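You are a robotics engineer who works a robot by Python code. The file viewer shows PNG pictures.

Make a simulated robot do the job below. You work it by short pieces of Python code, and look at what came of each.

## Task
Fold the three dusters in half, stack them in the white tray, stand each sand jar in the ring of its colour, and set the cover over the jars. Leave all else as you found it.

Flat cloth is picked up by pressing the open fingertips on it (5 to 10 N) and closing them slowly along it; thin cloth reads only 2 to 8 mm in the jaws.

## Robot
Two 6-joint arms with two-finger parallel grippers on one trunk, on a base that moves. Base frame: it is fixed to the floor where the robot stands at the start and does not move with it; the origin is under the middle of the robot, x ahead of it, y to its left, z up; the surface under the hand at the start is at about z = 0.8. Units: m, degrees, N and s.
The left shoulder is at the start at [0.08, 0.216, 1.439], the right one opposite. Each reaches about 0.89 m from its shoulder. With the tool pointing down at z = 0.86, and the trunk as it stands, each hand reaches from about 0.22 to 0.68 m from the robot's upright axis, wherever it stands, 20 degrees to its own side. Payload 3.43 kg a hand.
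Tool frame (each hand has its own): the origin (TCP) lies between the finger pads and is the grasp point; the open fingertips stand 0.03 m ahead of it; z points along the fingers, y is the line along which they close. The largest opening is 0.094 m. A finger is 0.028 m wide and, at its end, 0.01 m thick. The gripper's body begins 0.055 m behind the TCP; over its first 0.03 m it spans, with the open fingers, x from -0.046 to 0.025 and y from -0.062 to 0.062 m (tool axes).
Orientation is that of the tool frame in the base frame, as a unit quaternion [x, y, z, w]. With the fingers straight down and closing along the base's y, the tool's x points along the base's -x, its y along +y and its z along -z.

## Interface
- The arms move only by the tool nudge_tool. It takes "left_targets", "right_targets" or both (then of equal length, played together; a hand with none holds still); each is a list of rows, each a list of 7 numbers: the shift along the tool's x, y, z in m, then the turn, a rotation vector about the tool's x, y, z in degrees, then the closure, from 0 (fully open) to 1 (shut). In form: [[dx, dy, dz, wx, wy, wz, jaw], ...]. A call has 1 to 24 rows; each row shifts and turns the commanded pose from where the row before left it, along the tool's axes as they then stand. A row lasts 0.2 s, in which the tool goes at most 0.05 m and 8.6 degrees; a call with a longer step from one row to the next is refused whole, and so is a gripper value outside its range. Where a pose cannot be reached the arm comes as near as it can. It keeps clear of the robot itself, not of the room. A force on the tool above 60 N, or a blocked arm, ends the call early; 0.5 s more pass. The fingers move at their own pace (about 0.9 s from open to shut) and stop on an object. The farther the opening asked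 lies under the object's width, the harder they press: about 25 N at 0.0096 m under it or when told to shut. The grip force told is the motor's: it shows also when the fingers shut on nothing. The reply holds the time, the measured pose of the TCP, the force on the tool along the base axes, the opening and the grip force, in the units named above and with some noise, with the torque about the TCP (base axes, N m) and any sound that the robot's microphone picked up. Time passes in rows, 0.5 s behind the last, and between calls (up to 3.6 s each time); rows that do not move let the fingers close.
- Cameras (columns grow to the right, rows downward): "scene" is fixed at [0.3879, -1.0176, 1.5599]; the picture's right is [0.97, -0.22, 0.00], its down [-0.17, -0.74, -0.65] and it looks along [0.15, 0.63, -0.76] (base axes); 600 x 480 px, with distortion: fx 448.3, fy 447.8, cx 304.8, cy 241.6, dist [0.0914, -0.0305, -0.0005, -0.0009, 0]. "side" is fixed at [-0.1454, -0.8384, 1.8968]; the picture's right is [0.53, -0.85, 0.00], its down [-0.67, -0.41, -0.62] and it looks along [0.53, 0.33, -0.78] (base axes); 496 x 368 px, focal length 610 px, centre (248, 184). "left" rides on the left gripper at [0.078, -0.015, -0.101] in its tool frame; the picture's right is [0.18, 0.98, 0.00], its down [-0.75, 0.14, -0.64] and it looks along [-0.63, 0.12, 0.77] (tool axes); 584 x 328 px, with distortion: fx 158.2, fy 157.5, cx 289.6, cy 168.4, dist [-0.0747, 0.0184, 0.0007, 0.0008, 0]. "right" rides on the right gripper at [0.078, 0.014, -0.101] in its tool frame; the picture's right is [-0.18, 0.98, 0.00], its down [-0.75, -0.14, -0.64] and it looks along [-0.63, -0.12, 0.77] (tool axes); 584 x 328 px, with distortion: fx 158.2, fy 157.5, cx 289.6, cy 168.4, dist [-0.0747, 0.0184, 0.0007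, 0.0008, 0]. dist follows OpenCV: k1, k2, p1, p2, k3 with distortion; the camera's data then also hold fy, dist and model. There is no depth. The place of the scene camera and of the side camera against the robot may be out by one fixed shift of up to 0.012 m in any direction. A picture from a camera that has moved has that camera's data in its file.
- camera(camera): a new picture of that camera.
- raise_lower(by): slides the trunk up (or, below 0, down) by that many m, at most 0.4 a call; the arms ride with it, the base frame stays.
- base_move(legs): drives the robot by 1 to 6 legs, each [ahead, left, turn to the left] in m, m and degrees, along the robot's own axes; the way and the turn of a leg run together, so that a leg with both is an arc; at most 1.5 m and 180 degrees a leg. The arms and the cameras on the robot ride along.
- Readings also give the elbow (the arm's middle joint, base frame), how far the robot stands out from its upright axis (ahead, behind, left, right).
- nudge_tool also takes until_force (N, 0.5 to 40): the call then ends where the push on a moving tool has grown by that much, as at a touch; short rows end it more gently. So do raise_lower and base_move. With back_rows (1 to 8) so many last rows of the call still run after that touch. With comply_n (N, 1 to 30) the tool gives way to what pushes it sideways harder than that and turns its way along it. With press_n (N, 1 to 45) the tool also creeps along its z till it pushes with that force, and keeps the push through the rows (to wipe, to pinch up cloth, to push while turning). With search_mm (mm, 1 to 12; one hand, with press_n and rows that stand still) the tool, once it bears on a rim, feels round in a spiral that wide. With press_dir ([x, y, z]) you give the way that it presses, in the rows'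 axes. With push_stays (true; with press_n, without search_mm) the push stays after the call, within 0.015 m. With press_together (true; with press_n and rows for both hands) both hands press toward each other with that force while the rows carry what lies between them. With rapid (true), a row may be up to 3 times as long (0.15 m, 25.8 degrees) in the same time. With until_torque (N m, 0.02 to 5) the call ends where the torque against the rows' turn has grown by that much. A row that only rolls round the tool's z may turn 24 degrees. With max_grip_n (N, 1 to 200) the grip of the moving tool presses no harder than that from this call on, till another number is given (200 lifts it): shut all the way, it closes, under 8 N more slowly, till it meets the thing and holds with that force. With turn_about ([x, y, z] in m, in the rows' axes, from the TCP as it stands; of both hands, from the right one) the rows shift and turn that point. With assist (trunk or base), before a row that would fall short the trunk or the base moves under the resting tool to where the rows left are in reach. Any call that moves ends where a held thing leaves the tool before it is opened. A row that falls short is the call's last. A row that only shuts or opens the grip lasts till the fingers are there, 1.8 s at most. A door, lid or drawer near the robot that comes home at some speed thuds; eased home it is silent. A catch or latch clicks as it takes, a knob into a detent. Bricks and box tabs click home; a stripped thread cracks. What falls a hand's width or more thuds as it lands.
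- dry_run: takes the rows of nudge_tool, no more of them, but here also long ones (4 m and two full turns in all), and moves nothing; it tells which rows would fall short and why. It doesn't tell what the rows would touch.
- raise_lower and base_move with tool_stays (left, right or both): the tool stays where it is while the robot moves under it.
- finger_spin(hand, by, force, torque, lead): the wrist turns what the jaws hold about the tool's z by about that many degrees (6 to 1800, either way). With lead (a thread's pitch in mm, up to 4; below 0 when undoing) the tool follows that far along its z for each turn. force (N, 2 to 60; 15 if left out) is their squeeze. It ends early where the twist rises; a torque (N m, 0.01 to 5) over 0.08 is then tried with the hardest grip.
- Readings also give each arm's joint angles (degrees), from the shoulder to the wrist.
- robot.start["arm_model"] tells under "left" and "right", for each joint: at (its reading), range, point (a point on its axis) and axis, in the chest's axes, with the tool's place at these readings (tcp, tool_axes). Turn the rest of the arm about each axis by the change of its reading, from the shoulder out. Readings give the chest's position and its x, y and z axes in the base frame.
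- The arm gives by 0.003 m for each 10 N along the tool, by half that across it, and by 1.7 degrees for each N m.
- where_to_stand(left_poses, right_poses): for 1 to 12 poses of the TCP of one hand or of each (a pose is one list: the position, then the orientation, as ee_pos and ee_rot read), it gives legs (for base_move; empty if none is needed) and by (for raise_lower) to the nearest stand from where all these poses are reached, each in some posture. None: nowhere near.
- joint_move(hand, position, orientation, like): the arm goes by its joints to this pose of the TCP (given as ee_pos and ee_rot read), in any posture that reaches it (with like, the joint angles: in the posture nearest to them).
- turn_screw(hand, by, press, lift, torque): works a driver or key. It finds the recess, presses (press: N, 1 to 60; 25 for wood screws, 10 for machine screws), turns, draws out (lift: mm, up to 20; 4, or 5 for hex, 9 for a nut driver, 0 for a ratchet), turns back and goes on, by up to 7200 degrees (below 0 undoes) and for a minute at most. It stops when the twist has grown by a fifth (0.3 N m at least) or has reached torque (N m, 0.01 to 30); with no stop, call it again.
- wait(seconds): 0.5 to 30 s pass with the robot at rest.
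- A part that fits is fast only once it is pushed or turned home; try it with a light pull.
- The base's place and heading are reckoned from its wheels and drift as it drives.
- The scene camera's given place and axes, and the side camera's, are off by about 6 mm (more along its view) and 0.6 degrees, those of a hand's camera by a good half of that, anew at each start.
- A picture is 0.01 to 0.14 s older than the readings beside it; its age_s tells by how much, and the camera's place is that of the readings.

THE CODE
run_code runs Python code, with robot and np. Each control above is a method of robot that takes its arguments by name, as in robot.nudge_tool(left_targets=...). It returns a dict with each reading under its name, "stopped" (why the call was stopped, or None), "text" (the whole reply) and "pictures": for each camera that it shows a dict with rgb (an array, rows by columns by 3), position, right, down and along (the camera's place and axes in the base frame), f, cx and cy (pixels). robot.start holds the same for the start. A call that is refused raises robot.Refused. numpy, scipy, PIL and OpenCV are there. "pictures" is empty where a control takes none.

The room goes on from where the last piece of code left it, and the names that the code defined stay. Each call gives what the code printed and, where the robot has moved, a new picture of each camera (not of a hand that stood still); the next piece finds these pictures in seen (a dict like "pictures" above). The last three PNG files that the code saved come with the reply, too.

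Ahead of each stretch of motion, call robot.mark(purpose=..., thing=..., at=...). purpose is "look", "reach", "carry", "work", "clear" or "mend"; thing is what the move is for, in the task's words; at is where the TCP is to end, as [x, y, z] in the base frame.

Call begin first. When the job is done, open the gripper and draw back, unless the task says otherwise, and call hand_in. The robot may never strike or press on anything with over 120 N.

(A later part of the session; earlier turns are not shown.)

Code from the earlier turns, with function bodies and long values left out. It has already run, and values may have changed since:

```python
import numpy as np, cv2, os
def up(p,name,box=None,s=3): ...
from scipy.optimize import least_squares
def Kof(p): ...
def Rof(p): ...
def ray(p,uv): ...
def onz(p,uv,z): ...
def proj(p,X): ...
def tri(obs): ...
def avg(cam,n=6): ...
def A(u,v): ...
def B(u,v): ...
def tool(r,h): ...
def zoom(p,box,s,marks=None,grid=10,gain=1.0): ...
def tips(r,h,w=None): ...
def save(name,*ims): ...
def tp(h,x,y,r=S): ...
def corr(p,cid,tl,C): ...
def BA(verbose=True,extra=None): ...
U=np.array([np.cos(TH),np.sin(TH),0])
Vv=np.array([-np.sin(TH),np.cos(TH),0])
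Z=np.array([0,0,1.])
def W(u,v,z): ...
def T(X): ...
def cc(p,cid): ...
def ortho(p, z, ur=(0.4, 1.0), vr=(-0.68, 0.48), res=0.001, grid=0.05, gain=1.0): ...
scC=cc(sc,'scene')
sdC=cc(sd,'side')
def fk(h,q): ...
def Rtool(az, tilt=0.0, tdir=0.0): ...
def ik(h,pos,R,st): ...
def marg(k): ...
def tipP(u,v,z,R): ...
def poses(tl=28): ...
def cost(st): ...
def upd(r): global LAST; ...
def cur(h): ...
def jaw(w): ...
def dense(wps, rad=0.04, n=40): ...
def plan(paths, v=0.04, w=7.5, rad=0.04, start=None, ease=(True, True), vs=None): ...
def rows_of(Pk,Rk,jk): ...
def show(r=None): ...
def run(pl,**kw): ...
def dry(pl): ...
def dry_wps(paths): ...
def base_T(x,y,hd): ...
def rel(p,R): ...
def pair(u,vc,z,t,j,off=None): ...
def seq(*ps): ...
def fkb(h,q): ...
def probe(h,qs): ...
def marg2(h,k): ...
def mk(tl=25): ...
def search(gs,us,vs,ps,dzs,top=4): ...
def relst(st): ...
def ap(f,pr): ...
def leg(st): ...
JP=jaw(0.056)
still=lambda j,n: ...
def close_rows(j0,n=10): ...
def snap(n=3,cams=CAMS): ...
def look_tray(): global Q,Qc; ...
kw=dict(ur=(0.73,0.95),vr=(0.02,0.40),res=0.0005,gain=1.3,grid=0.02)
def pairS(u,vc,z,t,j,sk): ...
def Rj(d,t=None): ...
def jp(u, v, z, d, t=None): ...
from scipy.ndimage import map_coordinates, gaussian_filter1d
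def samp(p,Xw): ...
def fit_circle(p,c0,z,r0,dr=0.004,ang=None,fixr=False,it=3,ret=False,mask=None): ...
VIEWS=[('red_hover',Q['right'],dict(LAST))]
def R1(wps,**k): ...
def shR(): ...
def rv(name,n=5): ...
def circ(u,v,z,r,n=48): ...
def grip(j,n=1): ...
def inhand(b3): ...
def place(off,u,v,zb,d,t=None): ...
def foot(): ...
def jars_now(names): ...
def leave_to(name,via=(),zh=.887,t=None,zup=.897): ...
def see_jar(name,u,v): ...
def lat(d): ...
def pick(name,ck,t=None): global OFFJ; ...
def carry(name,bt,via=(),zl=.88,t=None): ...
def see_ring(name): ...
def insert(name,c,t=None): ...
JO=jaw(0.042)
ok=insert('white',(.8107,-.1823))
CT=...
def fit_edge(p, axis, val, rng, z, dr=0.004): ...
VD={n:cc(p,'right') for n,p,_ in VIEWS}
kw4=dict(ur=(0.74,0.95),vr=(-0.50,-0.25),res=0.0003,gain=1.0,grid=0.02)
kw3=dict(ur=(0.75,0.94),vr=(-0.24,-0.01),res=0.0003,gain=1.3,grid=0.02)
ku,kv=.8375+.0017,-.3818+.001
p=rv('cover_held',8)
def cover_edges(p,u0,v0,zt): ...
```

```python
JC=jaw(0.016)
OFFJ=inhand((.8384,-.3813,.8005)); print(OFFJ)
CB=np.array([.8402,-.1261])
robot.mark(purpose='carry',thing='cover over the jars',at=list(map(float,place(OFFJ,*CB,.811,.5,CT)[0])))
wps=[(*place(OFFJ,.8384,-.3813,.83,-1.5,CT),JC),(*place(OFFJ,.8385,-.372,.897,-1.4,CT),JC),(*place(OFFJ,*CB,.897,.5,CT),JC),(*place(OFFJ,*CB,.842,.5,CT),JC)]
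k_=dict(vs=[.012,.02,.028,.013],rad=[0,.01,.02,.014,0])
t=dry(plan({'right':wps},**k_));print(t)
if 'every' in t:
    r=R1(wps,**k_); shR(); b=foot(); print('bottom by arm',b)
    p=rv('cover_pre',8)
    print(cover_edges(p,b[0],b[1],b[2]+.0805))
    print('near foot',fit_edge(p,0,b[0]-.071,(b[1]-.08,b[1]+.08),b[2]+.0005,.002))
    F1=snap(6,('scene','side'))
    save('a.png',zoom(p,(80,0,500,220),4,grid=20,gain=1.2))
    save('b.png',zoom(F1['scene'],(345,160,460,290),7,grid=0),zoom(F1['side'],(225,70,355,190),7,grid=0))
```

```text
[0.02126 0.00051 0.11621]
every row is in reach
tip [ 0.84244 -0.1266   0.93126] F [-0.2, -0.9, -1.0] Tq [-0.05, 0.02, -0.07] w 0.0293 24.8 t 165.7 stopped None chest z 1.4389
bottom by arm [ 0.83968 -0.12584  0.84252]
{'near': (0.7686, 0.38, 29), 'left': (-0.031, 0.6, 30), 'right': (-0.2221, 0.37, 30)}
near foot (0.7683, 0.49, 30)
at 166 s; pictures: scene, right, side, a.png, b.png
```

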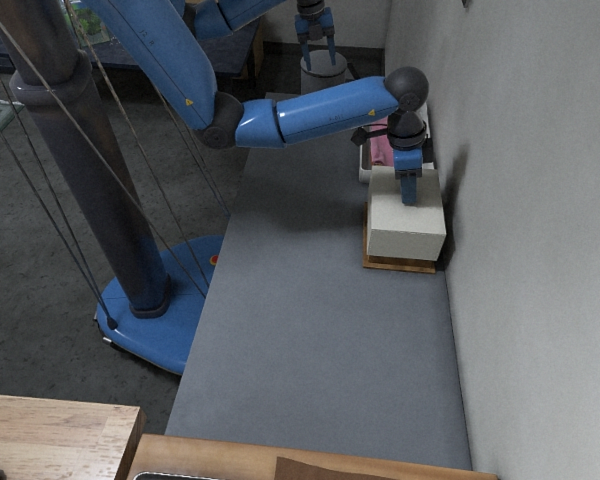

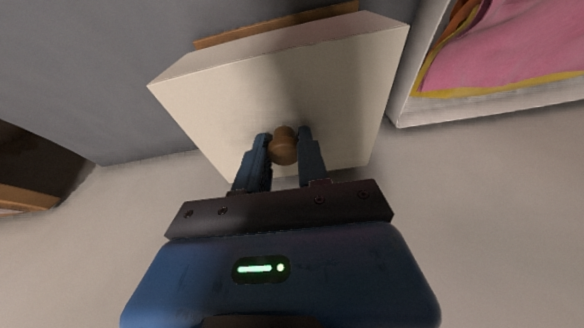

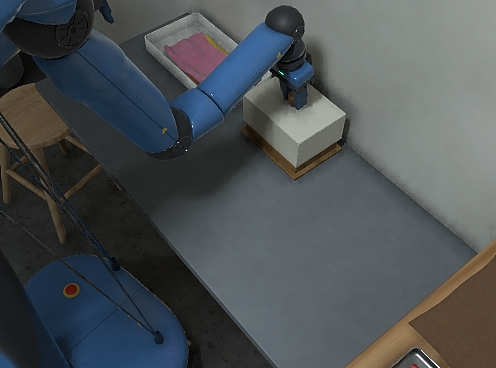

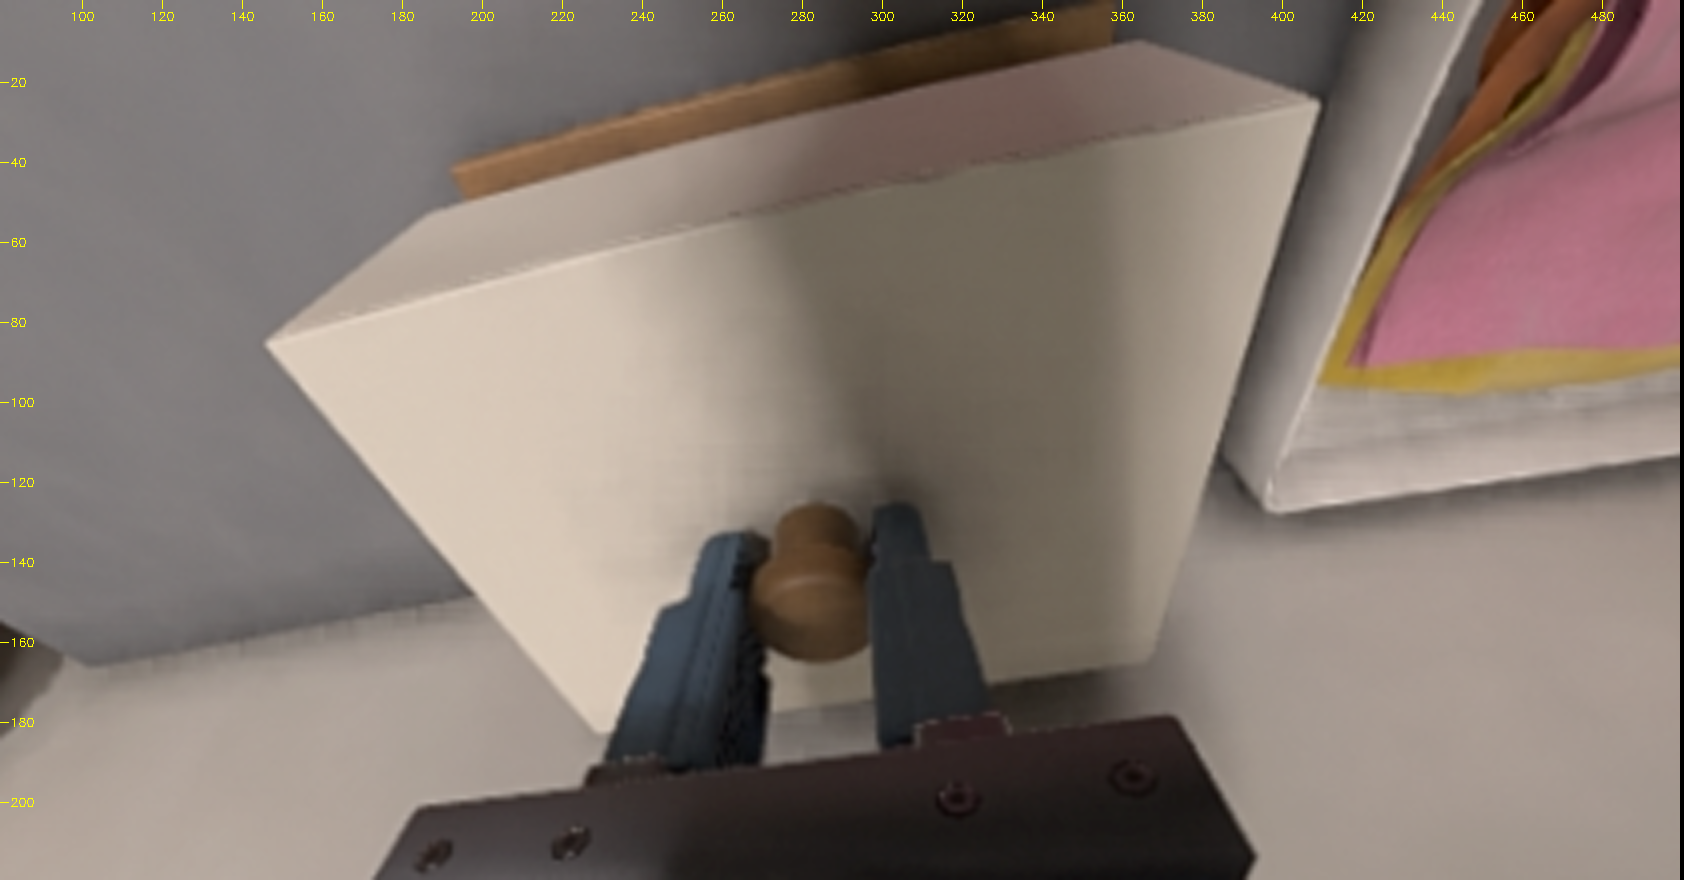

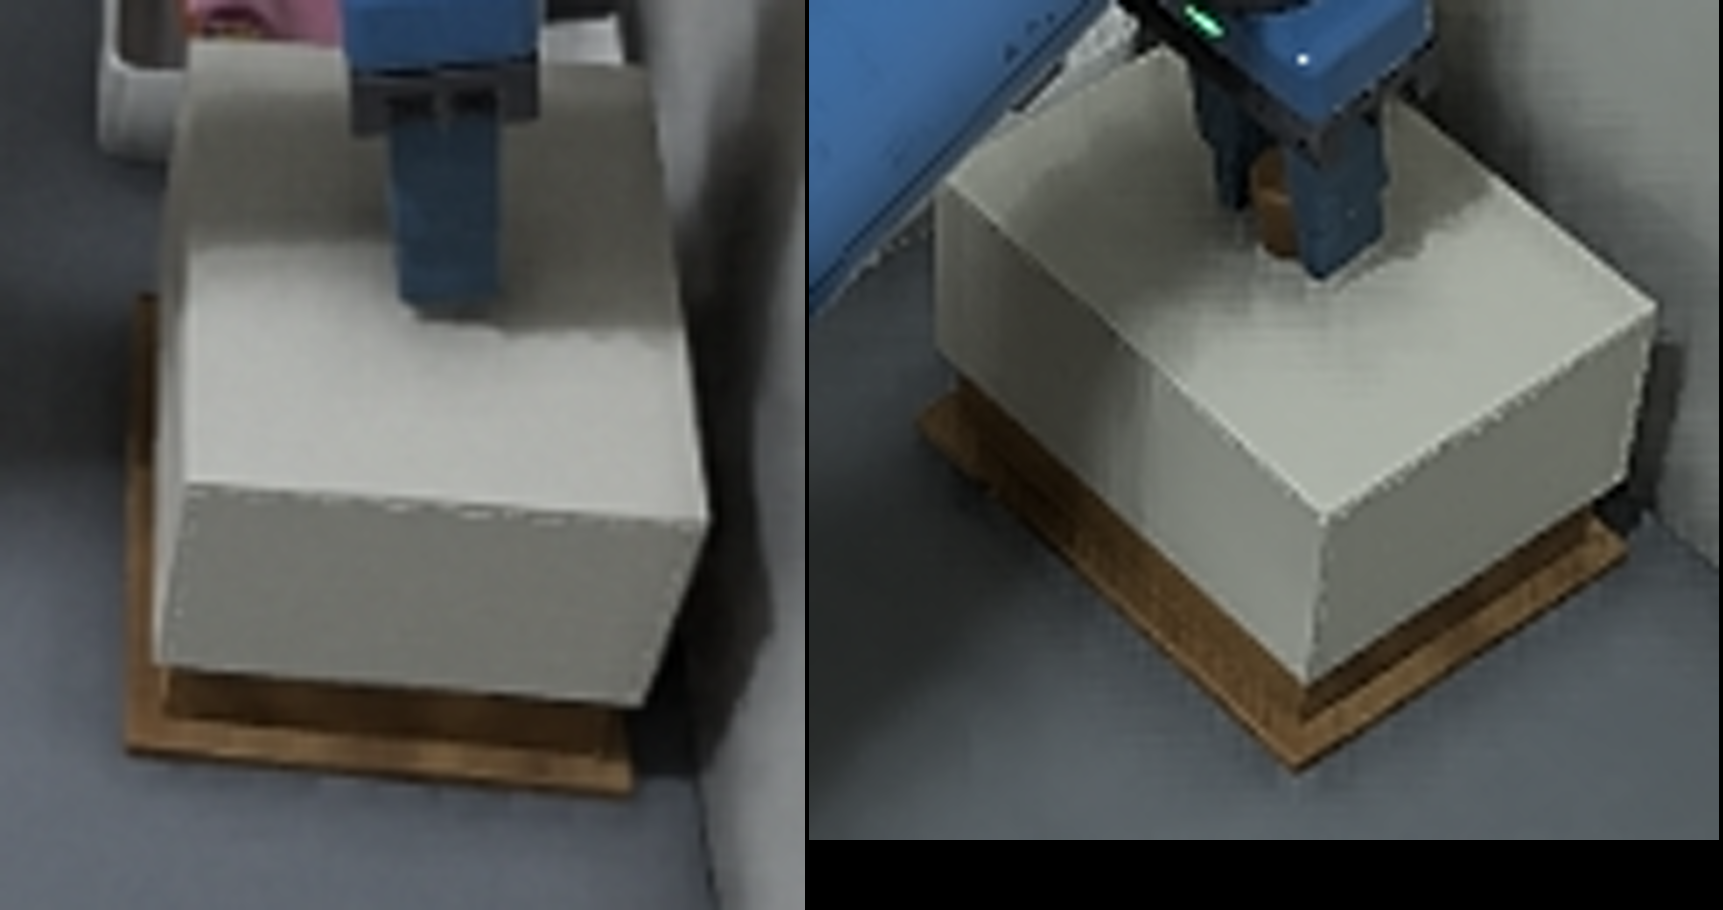

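```python
r=R1([(*place(OFFJ,.8402,-.1259,.838,.5,CT),JC),(*place(OFFJ,.8402,-.1259,.805,.5,CT),JC)],vs=[.004,.005],rad=0.0,ease=(False,False),until_force=7); shR(); b=foot(); print('bottom',b)
F1=snap(5,('scene','side'))
save('b.png',zoom(F1['scene'],(345,160,460,290),7,grid=0),zoom(F1['side'],(225,70,355,190),7,grid=0))
```

```text
tip [ 0.84347 -0.12611  0.89718] F [0.7, -0.2, 3.1] Tq [-0.33, 0.25, -0.13] w 0.0293 25.2 t 167.7 stopped None chest z 1.4391
bottom [ 0.841   -0.12585  0.80842]
at 168 s; pictures: scene, right, side, b.png
```

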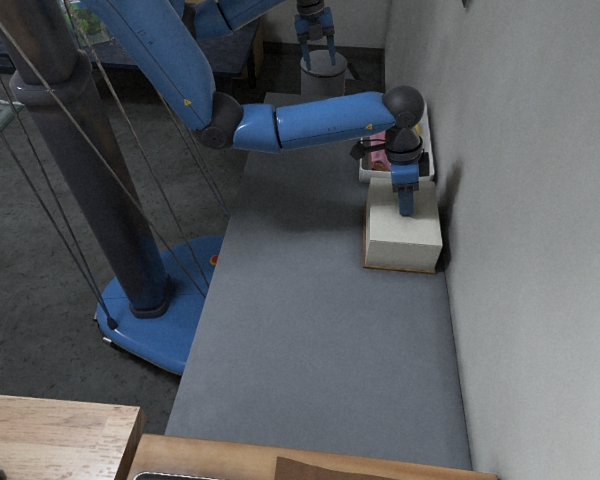

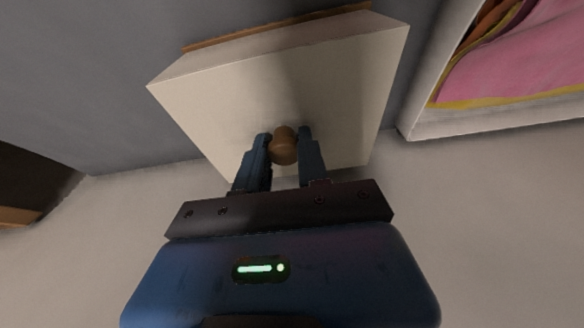

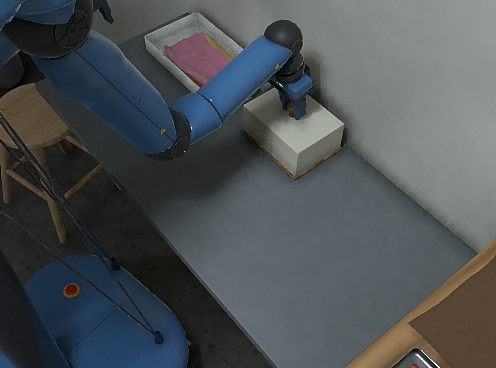

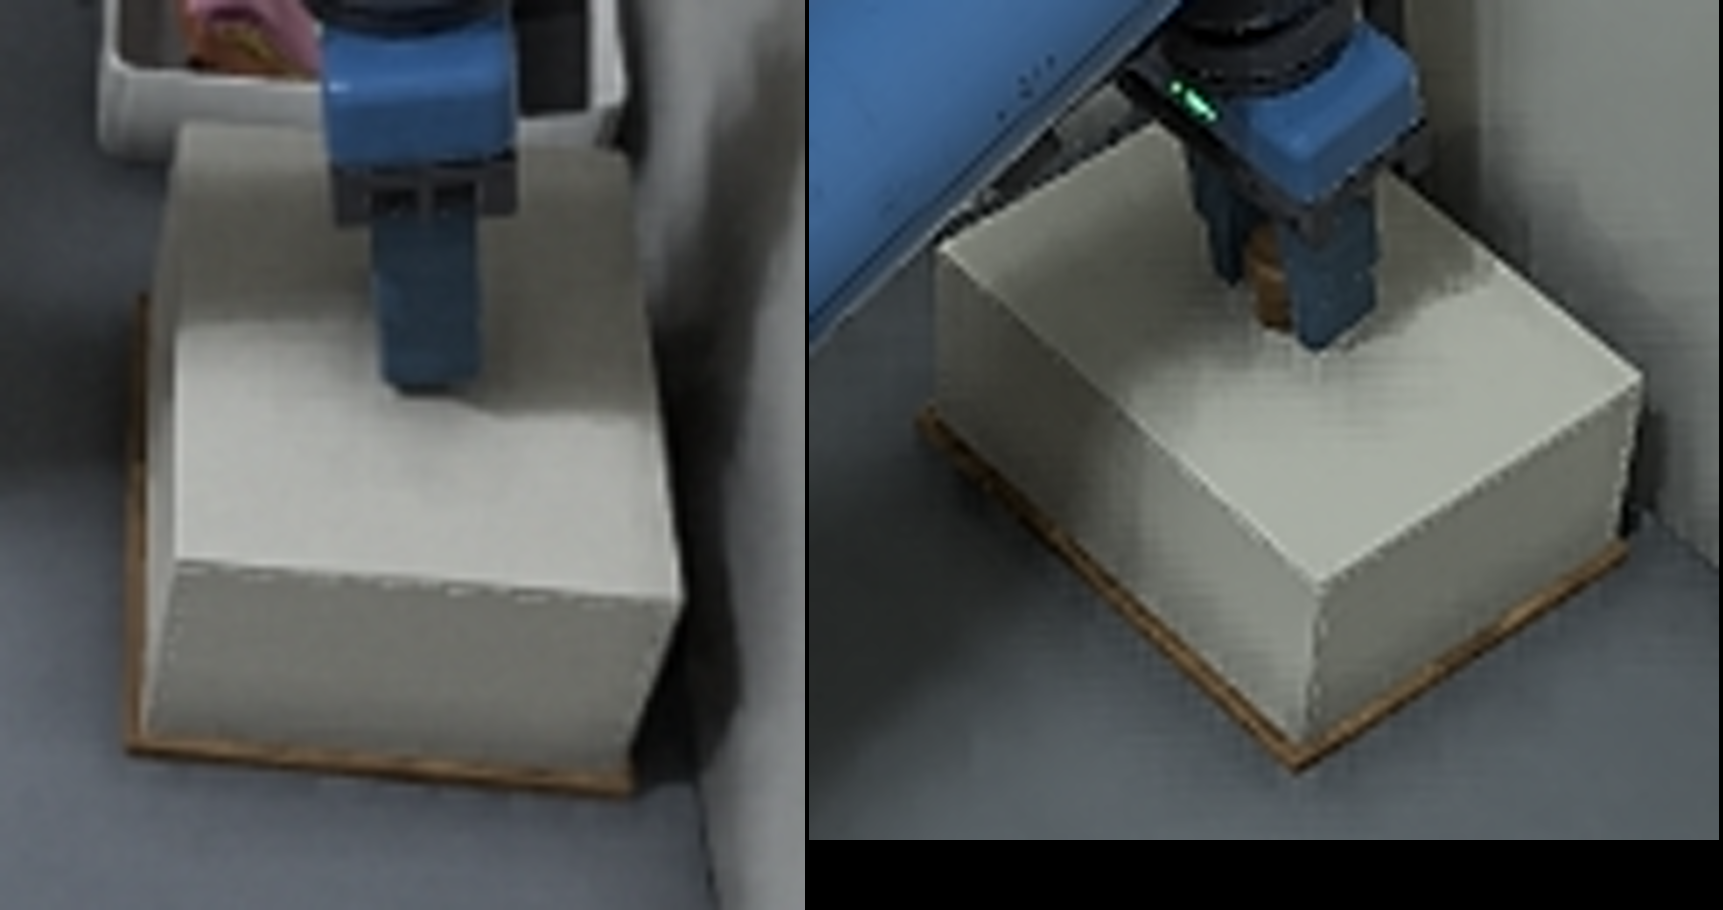

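```python
robot.mark(purpose='clear',thing='cover',at=list(map(float,jp(.64,-.17,.96,0,12)[0])))
grip(jaw(0.05))
p_,R_=cur('right')
r=R1([(p_+Z*.05,R_,jaw(.06)),(*jp(.64,-.17,.96,0,12),0.)],vs=[.02,.04],rad=0.015); shR()
F=snap(8); Fc={c:cc(F[c],c) for c in F}
save('a.png',zoom(F['scene'],(345,85,460,285),5,grid=0,gain=1.1),zoom(F['side'],(135,0,355,190),5,grid=0,gain=1.1))
save('b.png',zoom(F['left'],(310,90,440,210),6,grid=0,gain=1.3),zoom(F['right'],(340,90,540,210),5,grid=0,gain=1.3))
save('c.png',ortho(Fc['scene'],0.82,**kw),ortho(Fc['side'],0.82,**kw))
for nm in('scene','side'):
    q=Fc[nm];print(nm,fit_edge(q,0,.7735,(-.2,-.05),.888),fit_edge(q,0,.9155,(-.2,-.05),.888),fit_edge(q,1,-.03,(.79,.9),.888),fit_edge(q,1,-.22,(.79,.9),.888))
```

```text
tip [ 0.64196 -0.16961  0.95715] F [-0.8, -0.6, -0.3] Tq [0.03, 0.09, 0.01] w 0.094 0.1 t 171.5 stopped None chest z 1.4389
scene (0.7726, 1.06, 21) (0.9149, 0.82, 30) (-0.0299, 0.66, 21) (-0.2201, 0.8, 24)
side (0.7736, 0.8, 29) (0.9155, 0.85, 30) (-0.0299, 0.7, 30) (-0.2202, 0.76, 27)
at 171 s; pictures: scene, right, side, a.png, b.png, c.png
```

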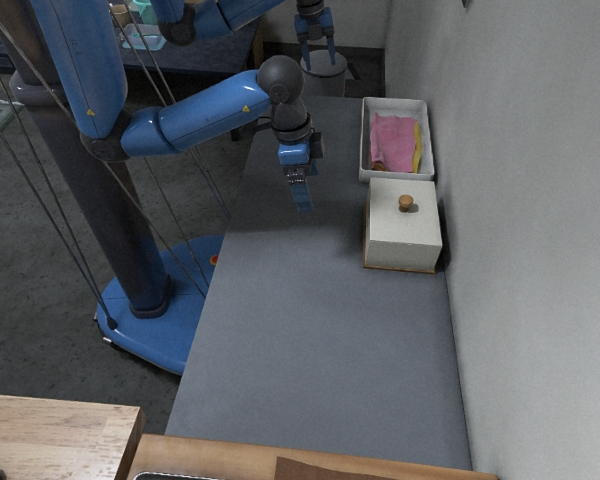

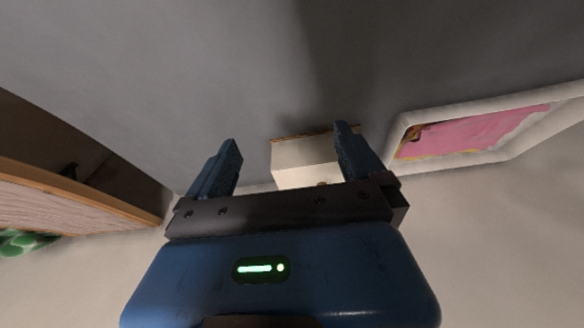

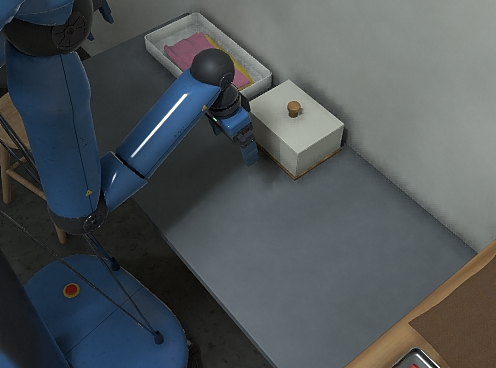

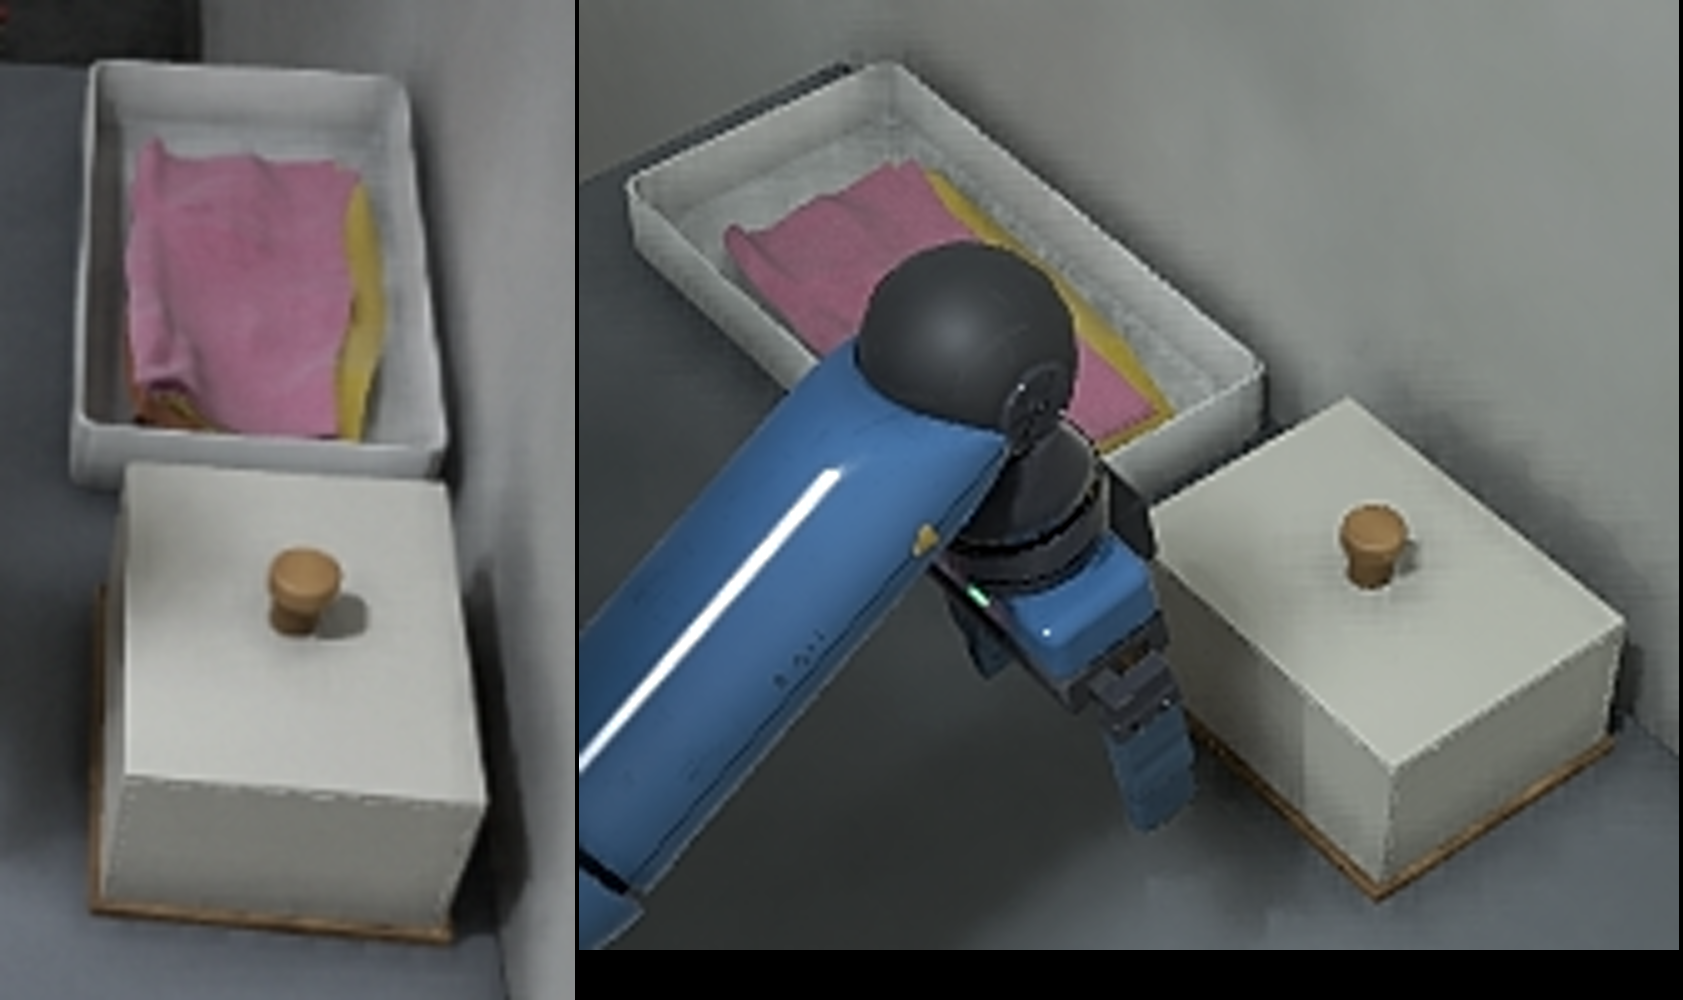

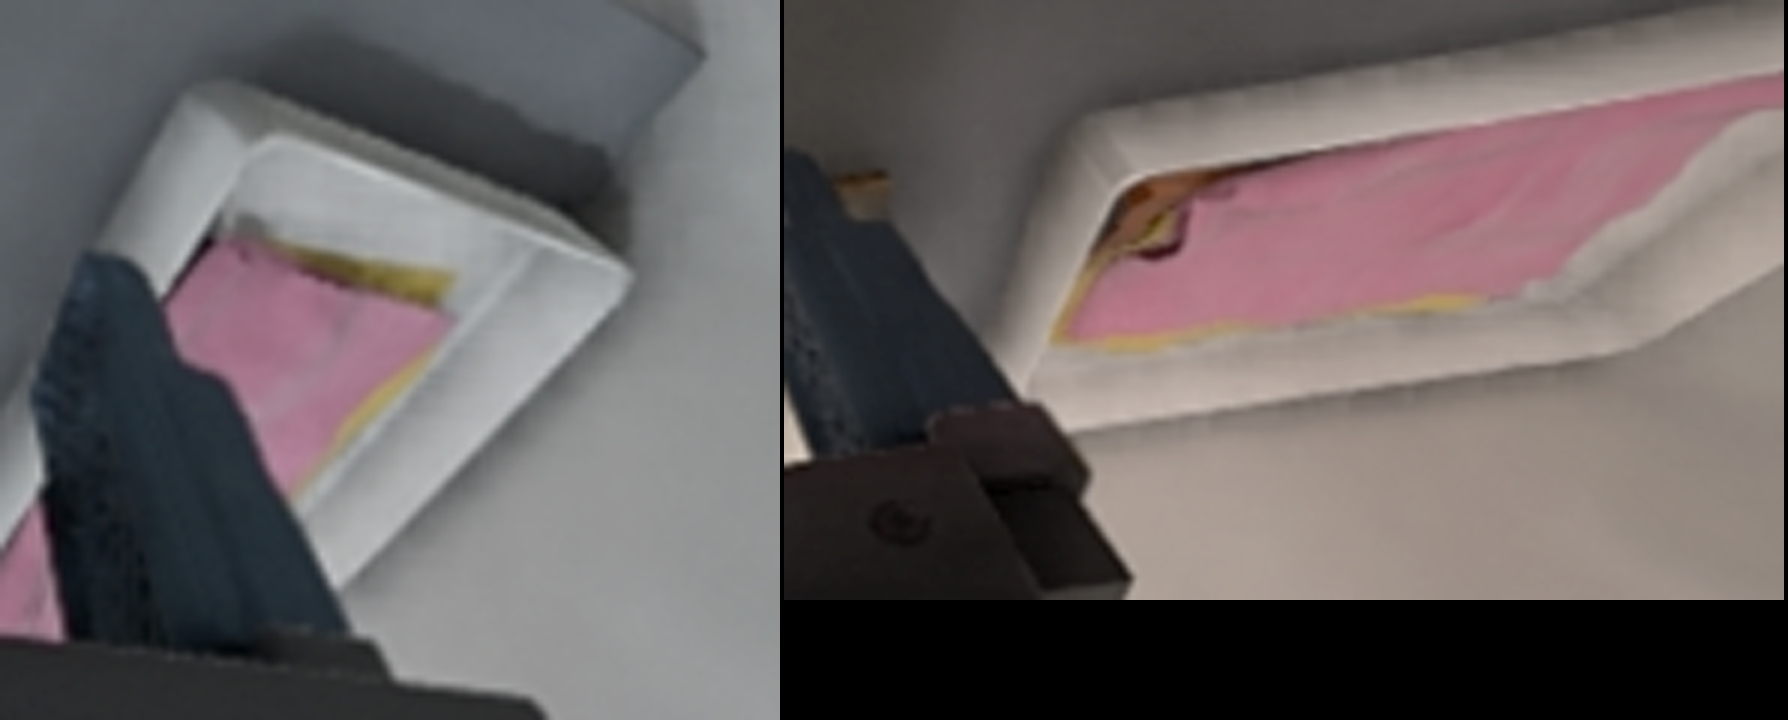

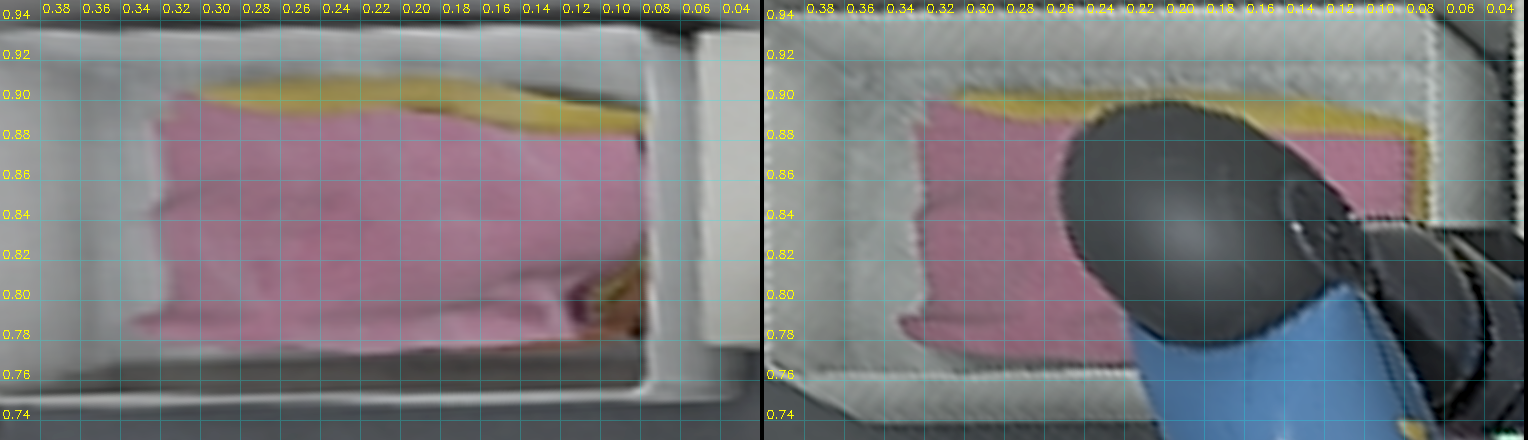

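Request:
hand_in()

```text
Handed in.
```

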